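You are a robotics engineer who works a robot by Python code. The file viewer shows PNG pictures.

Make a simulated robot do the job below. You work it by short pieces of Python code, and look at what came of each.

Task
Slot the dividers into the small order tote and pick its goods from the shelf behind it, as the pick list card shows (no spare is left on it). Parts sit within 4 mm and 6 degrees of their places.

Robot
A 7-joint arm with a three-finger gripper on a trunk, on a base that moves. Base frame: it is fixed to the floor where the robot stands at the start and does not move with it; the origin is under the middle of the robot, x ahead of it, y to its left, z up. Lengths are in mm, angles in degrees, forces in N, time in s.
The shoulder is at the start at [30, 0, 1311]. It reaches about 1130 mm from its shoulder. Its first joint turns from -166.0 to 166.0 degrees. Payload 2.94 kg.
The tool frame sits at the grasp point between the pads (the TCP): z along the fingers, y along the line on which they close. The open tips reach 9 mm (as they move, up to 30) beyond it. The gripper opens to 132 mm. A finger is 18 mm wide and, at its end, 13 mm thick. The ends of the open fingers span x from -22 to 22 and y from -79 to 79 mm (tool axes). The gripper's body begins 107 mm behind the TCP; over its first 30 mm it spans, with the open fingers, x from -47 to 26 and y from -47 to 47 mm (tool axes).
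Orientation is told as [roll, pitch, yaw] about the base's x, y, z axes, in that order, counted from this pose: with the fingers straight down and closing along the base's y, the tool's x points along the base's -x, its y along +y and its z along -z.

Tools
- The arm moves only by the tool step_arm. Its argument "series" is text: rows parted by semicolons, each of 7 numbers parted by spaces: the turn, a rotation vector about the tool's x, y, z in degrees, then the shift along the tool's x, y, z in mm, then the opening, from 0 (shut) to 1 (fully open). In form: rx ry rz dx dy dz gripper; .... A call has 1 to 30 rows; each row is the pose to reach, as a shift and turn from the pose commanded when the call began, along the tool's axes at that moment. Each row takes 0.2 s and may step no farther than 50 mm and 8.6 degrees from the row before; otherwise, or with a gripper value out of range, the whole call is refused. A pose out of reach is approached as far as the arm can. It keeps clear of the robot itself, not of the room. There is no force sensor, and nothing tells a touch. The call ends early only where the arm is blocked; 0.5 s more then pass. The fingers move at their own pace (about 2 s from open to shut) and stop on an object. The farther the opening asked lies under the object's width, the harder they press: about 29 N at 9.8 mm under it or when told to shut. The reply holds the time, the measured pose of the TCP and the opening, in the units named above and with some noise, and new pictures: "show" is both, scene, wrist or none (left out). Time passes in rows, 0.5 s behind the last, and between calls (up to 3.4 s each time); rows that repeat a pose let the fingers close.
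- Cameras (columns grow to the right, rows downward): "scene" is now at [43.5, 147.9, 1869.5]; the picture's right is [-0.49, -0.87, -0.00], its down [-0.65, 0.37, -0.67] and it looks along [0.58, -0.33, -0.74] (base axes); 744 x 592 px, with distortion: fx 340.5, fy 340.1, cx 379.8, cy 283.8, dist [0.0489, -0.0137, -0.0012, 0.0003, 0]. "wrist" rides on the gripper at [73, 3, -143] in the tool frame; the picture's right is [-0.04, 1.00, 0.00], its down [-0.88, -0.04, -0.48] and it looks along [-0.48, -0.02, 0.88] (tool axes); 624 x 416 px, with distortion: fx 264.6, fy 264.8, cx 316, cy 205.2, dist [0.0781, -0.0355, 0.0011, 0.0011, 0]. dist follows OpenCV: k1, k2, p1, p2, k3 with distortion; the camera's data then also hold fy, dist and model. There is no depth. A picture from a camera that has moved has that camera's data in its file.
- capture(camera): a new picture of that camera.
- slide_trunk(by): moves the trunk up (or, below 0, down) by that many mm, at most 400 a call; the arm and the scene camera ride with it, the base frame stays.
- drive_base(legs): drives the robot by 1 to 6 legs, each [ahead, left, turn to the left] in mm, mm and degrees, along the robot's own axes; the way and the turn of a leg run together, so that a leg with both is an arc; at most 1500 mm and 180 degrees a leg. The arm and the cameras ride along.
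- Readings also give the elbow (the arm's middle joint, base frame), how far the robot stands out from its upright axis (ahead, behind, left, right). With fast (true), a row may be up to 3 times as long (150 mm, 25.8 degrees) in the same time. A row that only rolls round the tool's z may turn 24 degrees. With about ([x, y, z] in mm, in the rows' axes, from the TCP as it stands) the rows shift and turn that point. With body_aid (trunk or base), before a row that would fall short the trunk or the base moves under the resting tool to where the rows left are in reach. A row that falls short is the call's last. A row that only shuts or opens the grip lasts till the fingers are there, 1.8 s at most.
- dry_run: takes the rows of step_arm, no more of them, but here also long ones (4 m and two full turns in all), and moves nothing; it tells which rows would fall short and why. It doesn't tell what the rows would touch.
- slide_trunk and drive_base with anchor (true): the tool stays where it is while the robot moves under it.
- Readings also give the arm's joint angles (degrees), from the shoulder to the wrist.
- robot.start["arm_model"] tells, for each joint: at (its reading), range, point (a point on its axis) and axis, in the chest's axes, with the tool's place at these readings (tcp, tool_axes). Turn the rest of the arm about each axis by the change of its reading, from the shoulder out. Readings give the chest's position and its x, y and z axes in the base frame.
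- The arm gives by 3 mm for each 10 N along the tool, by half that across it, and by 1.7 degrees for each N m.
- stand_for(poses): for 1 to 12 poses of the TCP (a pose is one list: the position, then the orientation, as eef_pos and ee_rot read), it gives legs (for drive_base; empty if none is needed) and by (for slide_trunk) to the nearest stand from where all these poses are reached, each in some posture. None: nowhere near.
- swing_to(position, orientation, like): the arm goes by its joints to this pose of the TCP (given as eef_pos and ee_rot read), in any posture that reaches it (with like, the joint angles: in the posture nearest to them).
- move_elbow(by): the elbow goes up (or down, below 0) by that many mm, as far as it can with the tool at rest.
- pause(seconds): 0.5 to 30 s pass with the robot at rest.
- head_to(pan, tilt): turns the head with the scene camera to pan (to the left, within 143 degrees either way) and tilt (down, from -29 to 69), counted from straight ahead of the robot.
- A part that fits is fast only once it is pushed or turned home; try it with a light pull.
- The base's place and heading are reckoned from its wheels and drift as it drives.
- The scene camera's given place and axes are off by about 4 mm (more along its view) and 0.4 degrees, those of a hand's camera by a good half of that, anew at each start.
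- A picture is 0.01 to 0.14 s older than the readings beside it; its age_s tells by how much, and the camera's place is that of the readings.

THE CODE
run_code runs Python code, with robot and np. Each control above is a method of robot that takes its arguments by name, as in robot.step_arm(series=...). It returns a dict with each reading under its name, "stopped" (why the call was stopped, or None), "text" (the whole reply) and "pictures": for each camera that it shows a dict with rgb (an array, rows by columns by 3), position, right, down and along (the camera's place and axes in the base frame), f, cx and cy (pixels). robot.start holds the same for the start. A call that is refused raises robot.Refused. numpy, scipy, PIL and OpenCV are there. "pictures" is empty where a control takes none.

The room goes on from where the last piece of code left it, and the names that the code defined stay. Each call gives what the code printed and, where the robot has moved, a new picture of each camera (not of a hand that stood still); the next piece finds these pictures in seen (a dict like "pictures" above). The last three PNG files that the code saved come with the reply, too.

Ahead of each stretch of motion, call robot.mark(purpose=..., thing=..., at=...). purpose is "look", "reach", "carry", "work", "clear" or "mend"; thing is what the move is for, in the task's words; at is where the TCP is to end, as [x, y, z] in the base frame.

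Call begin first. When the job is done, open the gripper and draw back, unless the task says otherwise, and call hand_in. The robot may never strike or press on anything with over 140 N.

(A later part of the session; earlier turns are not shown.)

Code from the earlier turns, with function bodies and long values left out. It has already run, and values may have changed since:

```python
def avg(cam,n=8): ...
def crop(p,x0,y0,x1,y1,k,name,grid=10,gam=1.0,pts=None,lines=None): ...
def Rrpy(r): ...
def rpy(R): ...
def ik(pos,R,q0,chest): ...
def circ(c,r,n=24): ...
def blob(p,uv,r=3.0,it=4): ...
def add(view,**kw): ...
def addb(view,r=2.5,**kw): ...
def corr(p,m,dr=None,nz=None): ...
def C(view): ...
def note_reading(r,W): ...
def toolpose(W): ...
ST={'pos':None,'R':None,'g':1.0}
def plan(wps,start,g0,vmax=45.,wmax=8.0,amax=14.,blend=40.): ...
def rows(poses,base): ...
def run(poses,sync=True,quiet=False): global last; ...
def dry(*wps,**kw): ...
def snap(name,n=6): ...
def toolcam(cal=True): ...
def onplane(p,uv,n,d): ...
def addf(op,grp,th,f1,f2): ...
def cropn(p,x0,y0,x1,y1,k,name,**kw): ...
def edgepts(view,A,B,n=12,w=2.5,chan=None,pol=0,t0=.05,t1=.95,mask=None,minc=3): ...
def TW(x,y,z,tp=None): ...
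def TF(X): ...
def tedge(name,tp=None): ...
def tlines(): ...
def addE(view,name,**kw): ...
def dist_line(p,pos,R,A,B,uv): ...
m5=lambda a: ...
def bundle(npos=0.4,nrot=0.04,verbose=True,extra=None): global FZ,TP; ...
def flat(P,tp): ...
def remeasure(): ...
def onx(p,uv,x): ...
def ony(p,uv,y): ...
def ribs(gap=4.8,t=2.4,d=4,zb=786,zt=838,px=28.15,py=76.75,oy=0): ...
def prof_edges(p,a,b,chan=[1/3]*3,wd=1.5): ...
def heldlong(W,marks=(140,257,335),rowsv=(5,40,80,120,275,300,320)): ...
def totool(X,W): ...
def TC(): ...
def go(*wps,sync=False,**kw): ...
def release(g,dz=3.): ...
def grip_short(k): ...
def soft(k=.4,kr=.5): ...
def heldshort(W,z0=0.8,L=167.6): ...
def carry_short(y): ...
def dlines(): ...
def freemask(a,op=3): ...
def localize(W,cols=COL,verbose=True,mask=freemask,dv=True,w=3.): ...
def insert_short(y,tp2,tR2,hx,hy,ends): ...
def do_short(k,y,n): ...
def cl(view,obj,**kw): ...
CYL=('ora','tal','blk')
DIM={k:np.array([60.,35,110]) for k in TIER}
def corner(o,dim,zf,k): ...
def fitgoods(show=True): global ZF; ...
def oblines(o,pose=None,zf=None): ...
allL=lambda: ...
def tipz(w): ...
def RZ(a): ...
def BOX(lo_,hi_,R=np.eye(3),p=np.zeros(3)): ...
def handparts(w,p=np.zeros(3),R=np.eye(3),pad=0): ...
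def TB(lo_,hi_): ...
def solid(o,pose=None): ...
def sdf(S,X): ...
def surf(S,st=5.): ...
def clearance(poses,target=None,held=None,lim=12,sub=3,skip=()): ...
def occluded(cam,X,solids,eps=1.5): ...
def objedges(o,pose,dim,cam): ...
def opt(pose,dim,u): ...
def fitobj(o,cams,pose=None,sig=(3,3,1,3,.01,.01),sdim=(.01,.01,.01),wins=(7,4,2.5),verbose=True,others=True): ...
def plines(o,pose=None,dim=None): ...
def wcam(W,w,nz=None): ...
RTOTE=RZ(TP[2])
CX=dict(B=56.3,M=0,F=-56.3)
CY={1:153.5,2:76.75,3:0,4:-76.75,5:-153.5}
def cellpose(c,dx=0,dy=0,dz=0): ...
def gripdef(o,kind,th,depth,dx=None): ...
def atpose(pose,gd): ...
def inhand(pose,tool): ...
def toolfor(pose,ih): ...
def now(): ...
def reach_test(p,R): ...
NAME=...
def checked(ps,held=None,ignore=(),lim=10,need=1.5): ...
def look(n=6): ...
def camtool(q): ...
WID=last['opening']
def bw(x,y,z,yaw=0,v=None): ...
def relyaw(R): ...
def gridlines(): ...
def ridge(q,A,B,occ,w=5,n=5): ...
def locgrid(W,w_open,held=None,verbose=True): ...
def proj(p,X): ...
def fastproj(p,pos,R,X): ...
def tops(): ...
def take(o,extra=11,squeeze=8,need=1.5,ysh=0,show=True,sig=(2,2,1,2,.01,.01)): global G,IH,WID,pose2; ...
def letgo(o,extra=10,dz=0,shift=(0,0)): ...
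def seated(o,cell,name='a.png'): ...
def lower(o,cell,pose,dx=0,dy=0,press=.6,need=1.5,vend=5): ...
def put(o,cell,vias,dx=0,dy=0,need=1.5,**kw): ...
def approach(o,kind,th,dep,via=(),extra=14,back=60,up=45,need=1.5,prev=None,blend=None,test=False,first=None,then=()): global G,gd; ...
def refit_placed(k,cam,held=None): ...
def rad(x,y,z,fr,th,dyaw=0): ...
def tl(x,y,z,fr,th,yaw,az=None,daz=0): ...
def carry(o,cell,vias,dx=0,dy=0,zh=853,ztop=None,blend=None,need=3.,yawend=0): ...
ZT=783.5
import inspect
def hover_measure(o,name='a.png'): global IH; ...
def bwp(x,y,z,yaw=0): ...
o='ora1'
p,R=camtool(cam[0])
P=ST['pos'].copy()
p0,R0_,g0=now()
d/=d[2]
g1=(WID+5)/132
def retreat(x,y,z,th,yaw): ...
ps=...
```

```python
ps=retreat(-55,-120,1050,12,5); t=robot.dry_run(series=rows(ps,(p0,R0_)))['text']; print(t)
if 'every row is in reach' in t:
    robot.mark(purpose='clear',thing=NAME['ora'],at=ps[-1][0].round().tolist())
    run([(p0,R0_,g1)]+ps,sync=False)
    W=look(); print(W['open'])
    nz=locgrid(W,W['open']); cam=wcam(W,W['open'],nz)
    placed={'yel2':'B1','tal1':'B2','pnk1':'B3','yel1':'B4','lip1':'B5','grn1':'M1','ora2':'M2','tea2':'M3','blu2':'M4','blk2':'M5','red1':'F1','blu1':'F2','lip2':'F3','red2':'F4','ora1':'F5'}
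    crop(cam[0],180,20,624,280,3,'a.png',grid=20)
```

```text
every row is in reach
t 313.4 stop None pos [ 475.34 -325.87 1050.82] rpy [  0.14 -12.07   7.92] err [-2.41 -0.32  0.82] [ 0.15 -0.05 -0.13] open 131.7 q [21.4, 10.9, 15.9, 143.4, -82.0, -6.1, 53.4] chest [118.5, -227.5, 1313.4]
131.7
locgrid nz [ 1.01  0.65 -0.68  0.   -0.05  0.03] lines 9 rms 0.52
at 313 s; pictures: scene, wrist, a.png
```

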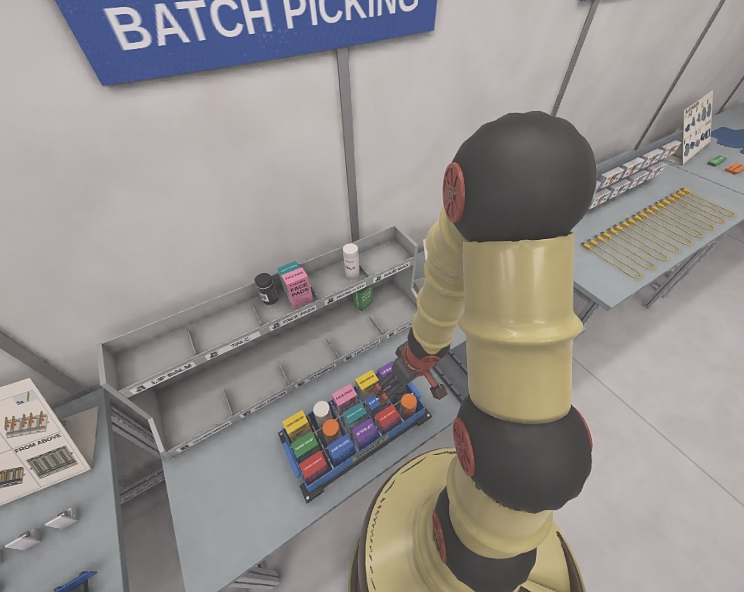

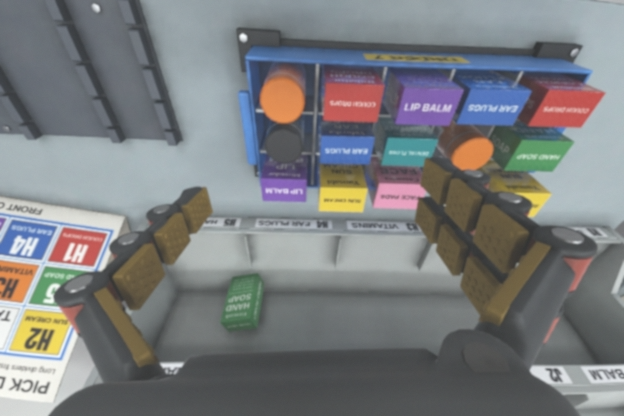

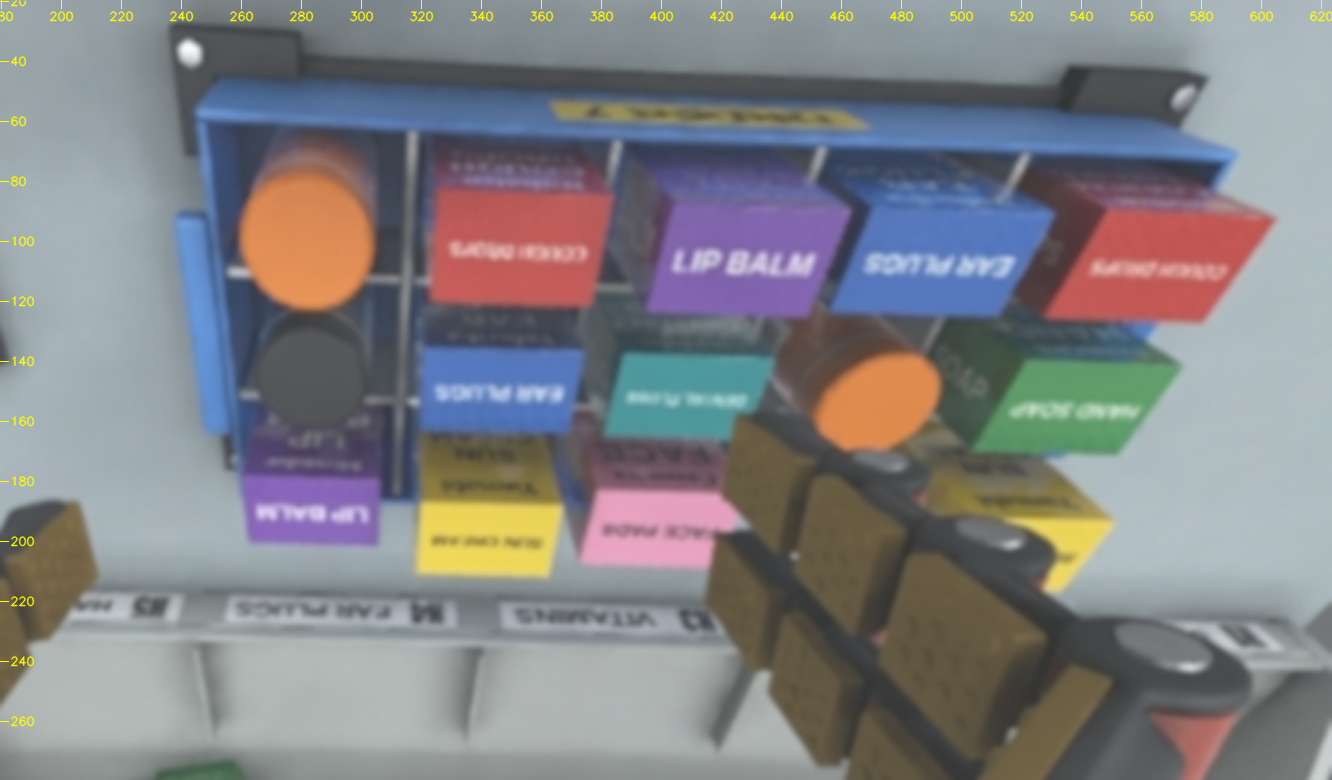

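```python
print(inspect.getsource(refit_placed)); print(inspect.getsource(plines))
L=[]
for k,c in placed.items():
    d=DIM[k[:3]]; cx,cy=CX[c[0]],CY[int(c[1])]; z=ZT-.5+d[2]
    if k[:3] in CYL: pts=[TW(cx+d[0]/2*np.cos(a),cy+d[0]/2*np.sin(a),z) for a in np.linspace(0,2*np.pi,25)]
    else: pts=[TW(cx+sx*d[1]/2,cy+sy*d[0]/2,z) for sx,sy in [(1,1),(1,-1),(-1,-1),(-1,1),(1,1)]]
    L+=[(pts[i],pts[i+1]) for i in range(len(pts)-1)]
print(type(gridlines()[0]), np.shape(gridlines()[0]))
crop(cam[0],230,40,624,230,3,'a.png',lines=L+gridlines(),grid=20)
for k in placed:
    try:
        q=refit_placed(k,cam,None)
    except Exception as e: print(k,'err',e)
```

```text
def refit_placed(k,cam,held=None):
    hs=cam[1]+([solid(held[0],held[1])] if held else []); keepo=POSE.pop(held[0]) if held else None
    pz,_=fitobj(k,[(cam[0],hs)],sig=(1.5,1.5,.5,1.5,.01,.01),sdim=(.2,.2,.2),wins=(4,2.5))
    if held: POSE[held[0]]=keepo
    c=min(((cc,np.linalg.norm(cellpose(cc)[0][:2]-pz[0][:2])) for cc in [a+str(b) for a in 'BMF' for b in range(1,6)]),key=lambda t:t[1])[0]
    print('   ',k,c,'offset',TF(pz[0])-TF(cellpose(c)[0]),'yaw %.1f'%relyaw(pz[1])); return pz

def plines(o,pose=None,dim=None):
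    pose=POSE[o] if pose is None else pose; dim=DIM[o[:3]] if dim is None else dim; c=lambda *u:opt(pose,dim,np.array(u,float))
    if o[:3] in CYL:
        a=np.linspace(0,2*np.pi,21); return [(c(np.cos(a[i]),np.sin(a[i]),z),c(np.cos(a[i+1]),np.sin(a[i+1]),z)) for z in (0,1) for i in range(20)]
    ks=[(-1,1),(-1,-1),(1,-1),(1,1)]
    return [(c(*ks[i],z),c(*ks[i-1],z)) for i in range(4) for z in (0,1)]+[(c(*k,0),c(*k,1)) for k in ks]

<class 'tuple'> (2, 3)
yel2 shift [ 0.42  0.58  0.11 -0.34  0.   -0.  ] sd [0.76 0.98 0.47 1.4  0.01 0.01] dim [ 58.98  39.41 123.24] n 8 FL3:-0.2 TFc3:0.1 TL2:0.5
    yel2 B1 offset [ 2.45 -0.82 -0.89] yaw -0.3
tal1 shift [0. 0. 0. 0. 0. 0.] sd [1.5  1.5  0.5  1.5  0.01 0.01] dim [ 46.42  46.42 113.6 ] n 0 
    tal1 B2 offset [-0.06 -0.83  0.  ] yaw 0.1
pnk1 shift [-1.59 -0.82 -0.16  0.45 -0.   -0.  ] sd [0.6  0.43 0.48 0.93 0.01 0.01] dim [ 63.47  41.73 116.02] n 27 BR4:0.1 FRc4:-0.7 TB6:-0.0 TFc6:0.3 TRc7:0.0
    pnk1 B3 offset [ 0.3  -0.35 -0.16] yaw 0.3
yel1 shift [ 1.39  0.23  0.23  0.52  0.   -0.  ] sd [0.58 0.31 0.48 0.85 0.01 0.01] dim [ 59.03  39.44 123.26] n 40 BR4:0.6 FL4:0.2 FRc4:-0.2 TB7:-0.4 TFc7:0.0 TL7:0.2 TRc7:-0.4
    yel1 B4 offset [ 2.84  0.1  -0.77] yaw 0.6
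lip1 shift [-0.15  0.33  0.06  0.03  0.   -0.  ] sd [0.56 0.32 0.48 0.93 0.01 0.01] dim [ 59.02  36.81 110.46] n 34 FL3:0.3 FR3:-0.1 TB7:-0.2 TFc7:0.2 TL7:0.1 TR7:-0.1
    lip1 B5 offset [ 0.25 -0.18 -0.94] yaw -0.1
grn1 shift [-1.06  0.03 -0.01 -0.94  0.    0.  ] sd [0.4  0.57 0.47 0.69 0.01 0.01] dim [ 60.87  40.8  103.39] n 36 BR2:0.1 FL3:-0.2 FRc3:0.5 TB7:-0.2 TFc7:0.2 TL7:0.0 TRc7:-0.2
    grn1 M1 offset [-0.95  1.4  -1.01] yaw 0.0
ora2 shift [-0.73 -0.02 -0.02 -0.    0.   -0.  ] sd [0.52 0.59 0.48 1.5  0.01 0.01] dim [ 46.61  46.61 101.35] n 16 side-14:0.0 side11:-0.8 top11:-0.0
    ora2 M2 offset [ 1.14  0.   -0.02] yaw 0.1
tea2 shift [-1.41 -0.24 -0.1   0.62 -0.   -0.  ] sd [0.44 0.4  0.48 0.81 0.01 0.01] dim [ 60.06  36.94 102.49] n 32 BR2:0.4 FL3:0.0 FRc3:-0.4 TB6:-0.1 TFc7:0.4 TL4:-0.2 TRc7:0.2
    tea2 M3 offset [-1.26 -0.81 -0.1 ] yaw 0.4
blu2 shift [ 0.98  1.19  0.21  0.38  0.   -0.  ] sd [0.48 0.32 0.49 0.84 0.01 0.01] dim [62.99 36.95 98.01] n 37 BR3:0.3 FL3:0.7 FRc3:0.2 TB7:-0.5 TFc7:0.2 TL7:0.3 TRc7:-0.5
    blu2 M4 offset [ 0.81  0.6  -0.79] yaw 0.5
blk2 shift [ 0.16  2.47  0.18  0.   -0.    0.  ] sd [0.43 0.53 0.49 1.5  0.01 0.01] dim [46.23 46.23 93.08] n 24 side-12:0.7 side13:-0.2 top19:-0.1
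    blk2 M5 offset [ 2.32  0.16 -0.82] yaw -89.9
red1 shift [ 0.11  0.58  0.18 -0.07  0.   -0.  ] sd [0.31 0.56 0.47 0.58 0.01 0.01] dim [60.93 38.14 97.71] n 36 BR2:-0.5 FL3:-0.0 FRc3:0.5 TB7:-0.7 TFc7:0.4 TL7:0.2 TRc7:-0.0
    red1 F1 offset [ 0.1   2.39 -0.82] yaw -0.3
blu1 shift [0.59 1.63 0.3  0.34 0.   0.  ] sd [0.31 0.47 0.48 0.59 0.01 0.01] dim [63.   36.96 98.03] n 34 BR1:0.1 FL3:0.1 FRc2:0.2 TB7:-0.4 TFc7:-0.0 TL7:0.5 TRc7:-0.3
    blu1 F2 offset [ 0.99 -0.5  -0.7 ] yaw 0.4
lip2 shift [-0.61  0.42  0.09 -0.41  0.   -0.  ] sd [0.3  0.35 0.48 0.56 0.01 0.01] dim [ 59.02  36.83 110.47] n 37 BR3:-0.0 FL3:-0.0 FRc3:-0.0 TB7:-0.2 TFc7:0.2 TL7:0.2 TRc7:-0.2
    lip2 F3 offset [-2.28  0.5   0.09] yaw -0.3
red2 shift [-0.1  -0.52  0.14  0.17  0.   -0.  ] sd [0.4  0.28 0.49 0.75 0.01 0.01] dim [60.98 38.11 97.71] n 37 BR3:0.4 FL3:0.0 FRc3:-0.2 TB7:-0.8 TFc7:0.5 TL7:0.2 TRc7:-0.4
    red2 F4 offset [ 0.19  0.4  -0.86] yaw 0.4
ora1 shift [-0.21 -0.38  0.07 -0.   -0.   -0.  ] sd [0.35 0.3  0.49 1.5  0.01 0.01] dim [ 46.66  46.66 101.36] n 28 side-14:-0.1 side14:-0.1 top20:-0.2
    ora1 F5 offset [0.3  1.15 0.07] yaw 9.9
at 313 s; pictures: a.png
```

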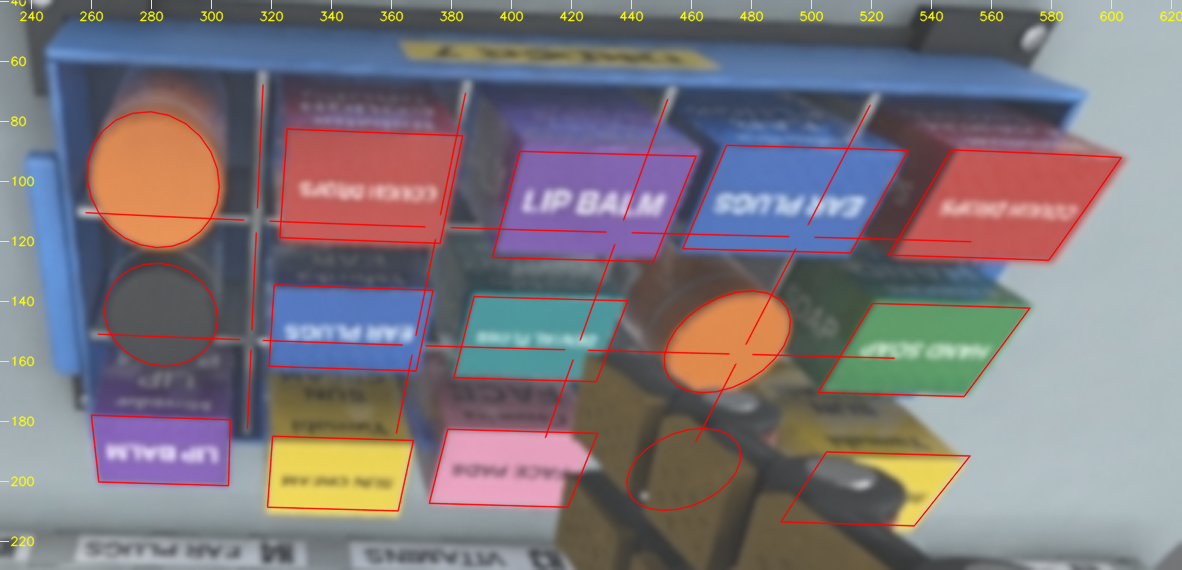

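```python
S=avg('scene')
try: SC=C(S)
except Exception as e: SC=S; print('C',e)
sp=['pnk2','tea1','blk1','tal2','grn2']
try:
    crop(SC,240,225,440,330,6,'a.png',lines=sum([plines(k) for k in sp],[]),grid=20)
    crop(SC,265,345,445,510,6,'b.png',grid=20)
except Exception as e:
    print(e); crop(S,240,225,440,330,6,'a.png',grid=20); crop(S,265,345,445,510,6,'b.png',grid=20)
```

```text
C unhashable type: 'dict'
at 313 s; pictures: a.png, b.png
```

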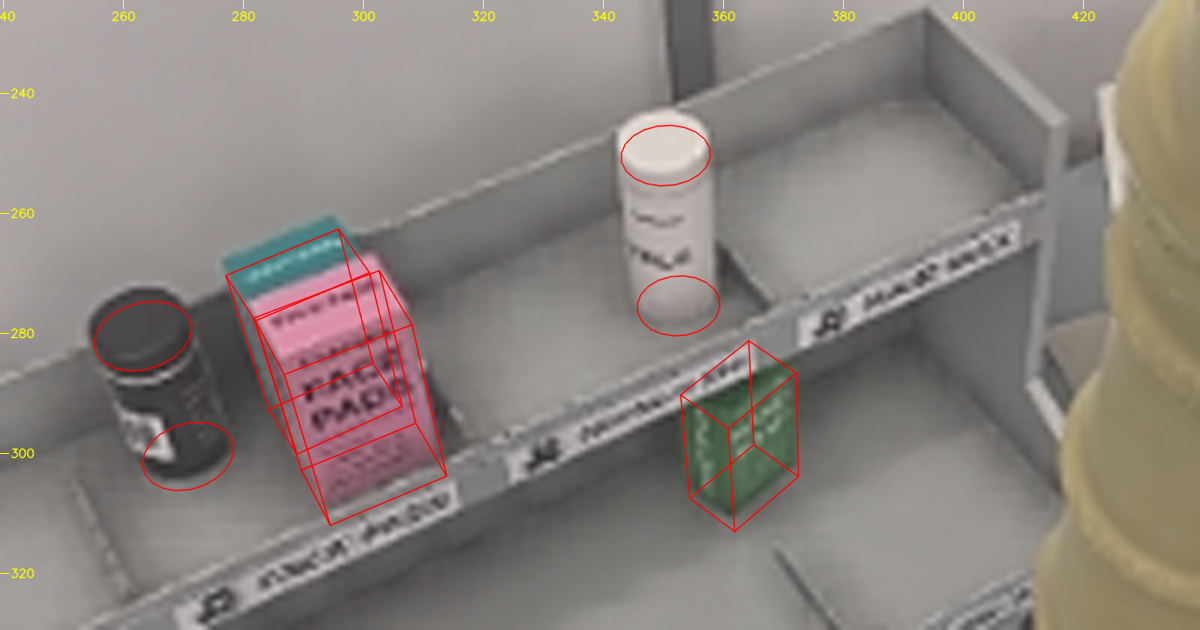

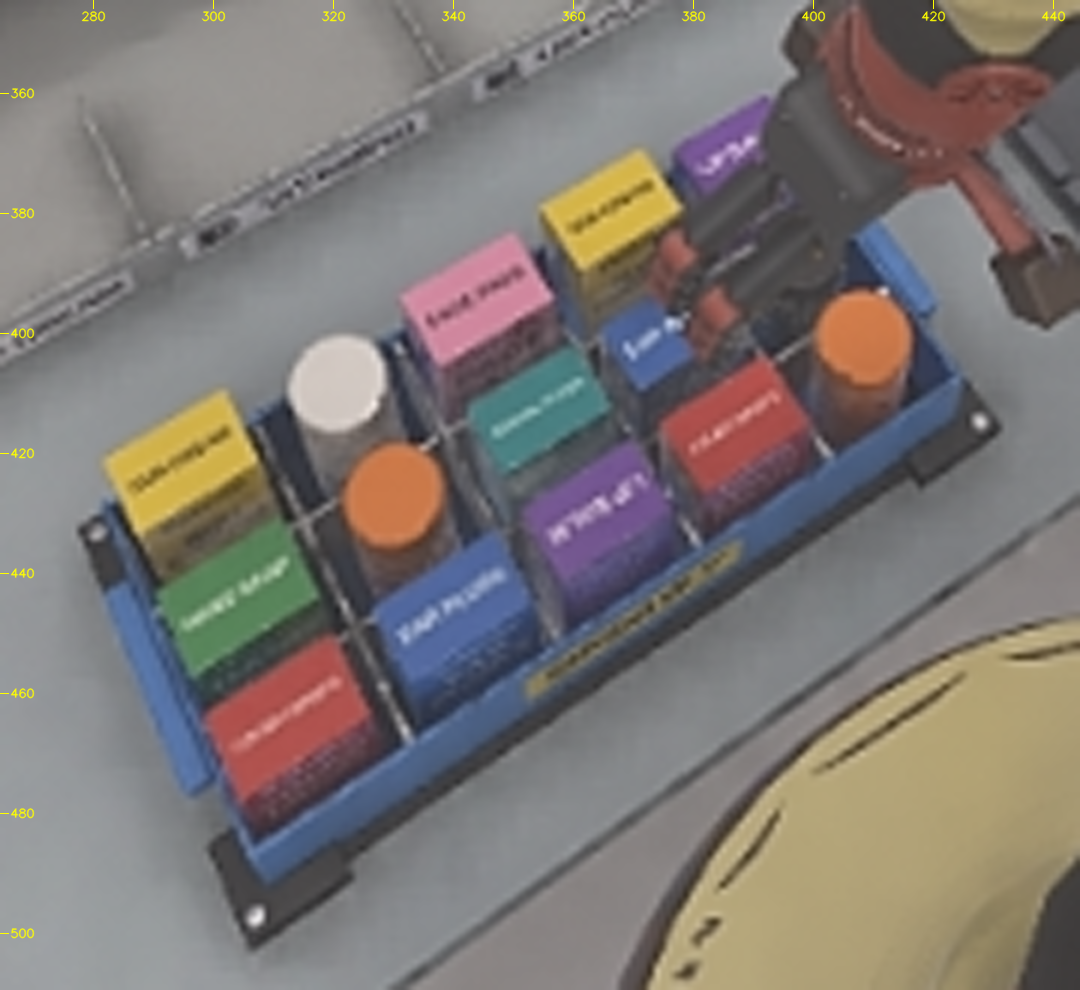

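Request:
hand_in()

```text
Handed in.
```

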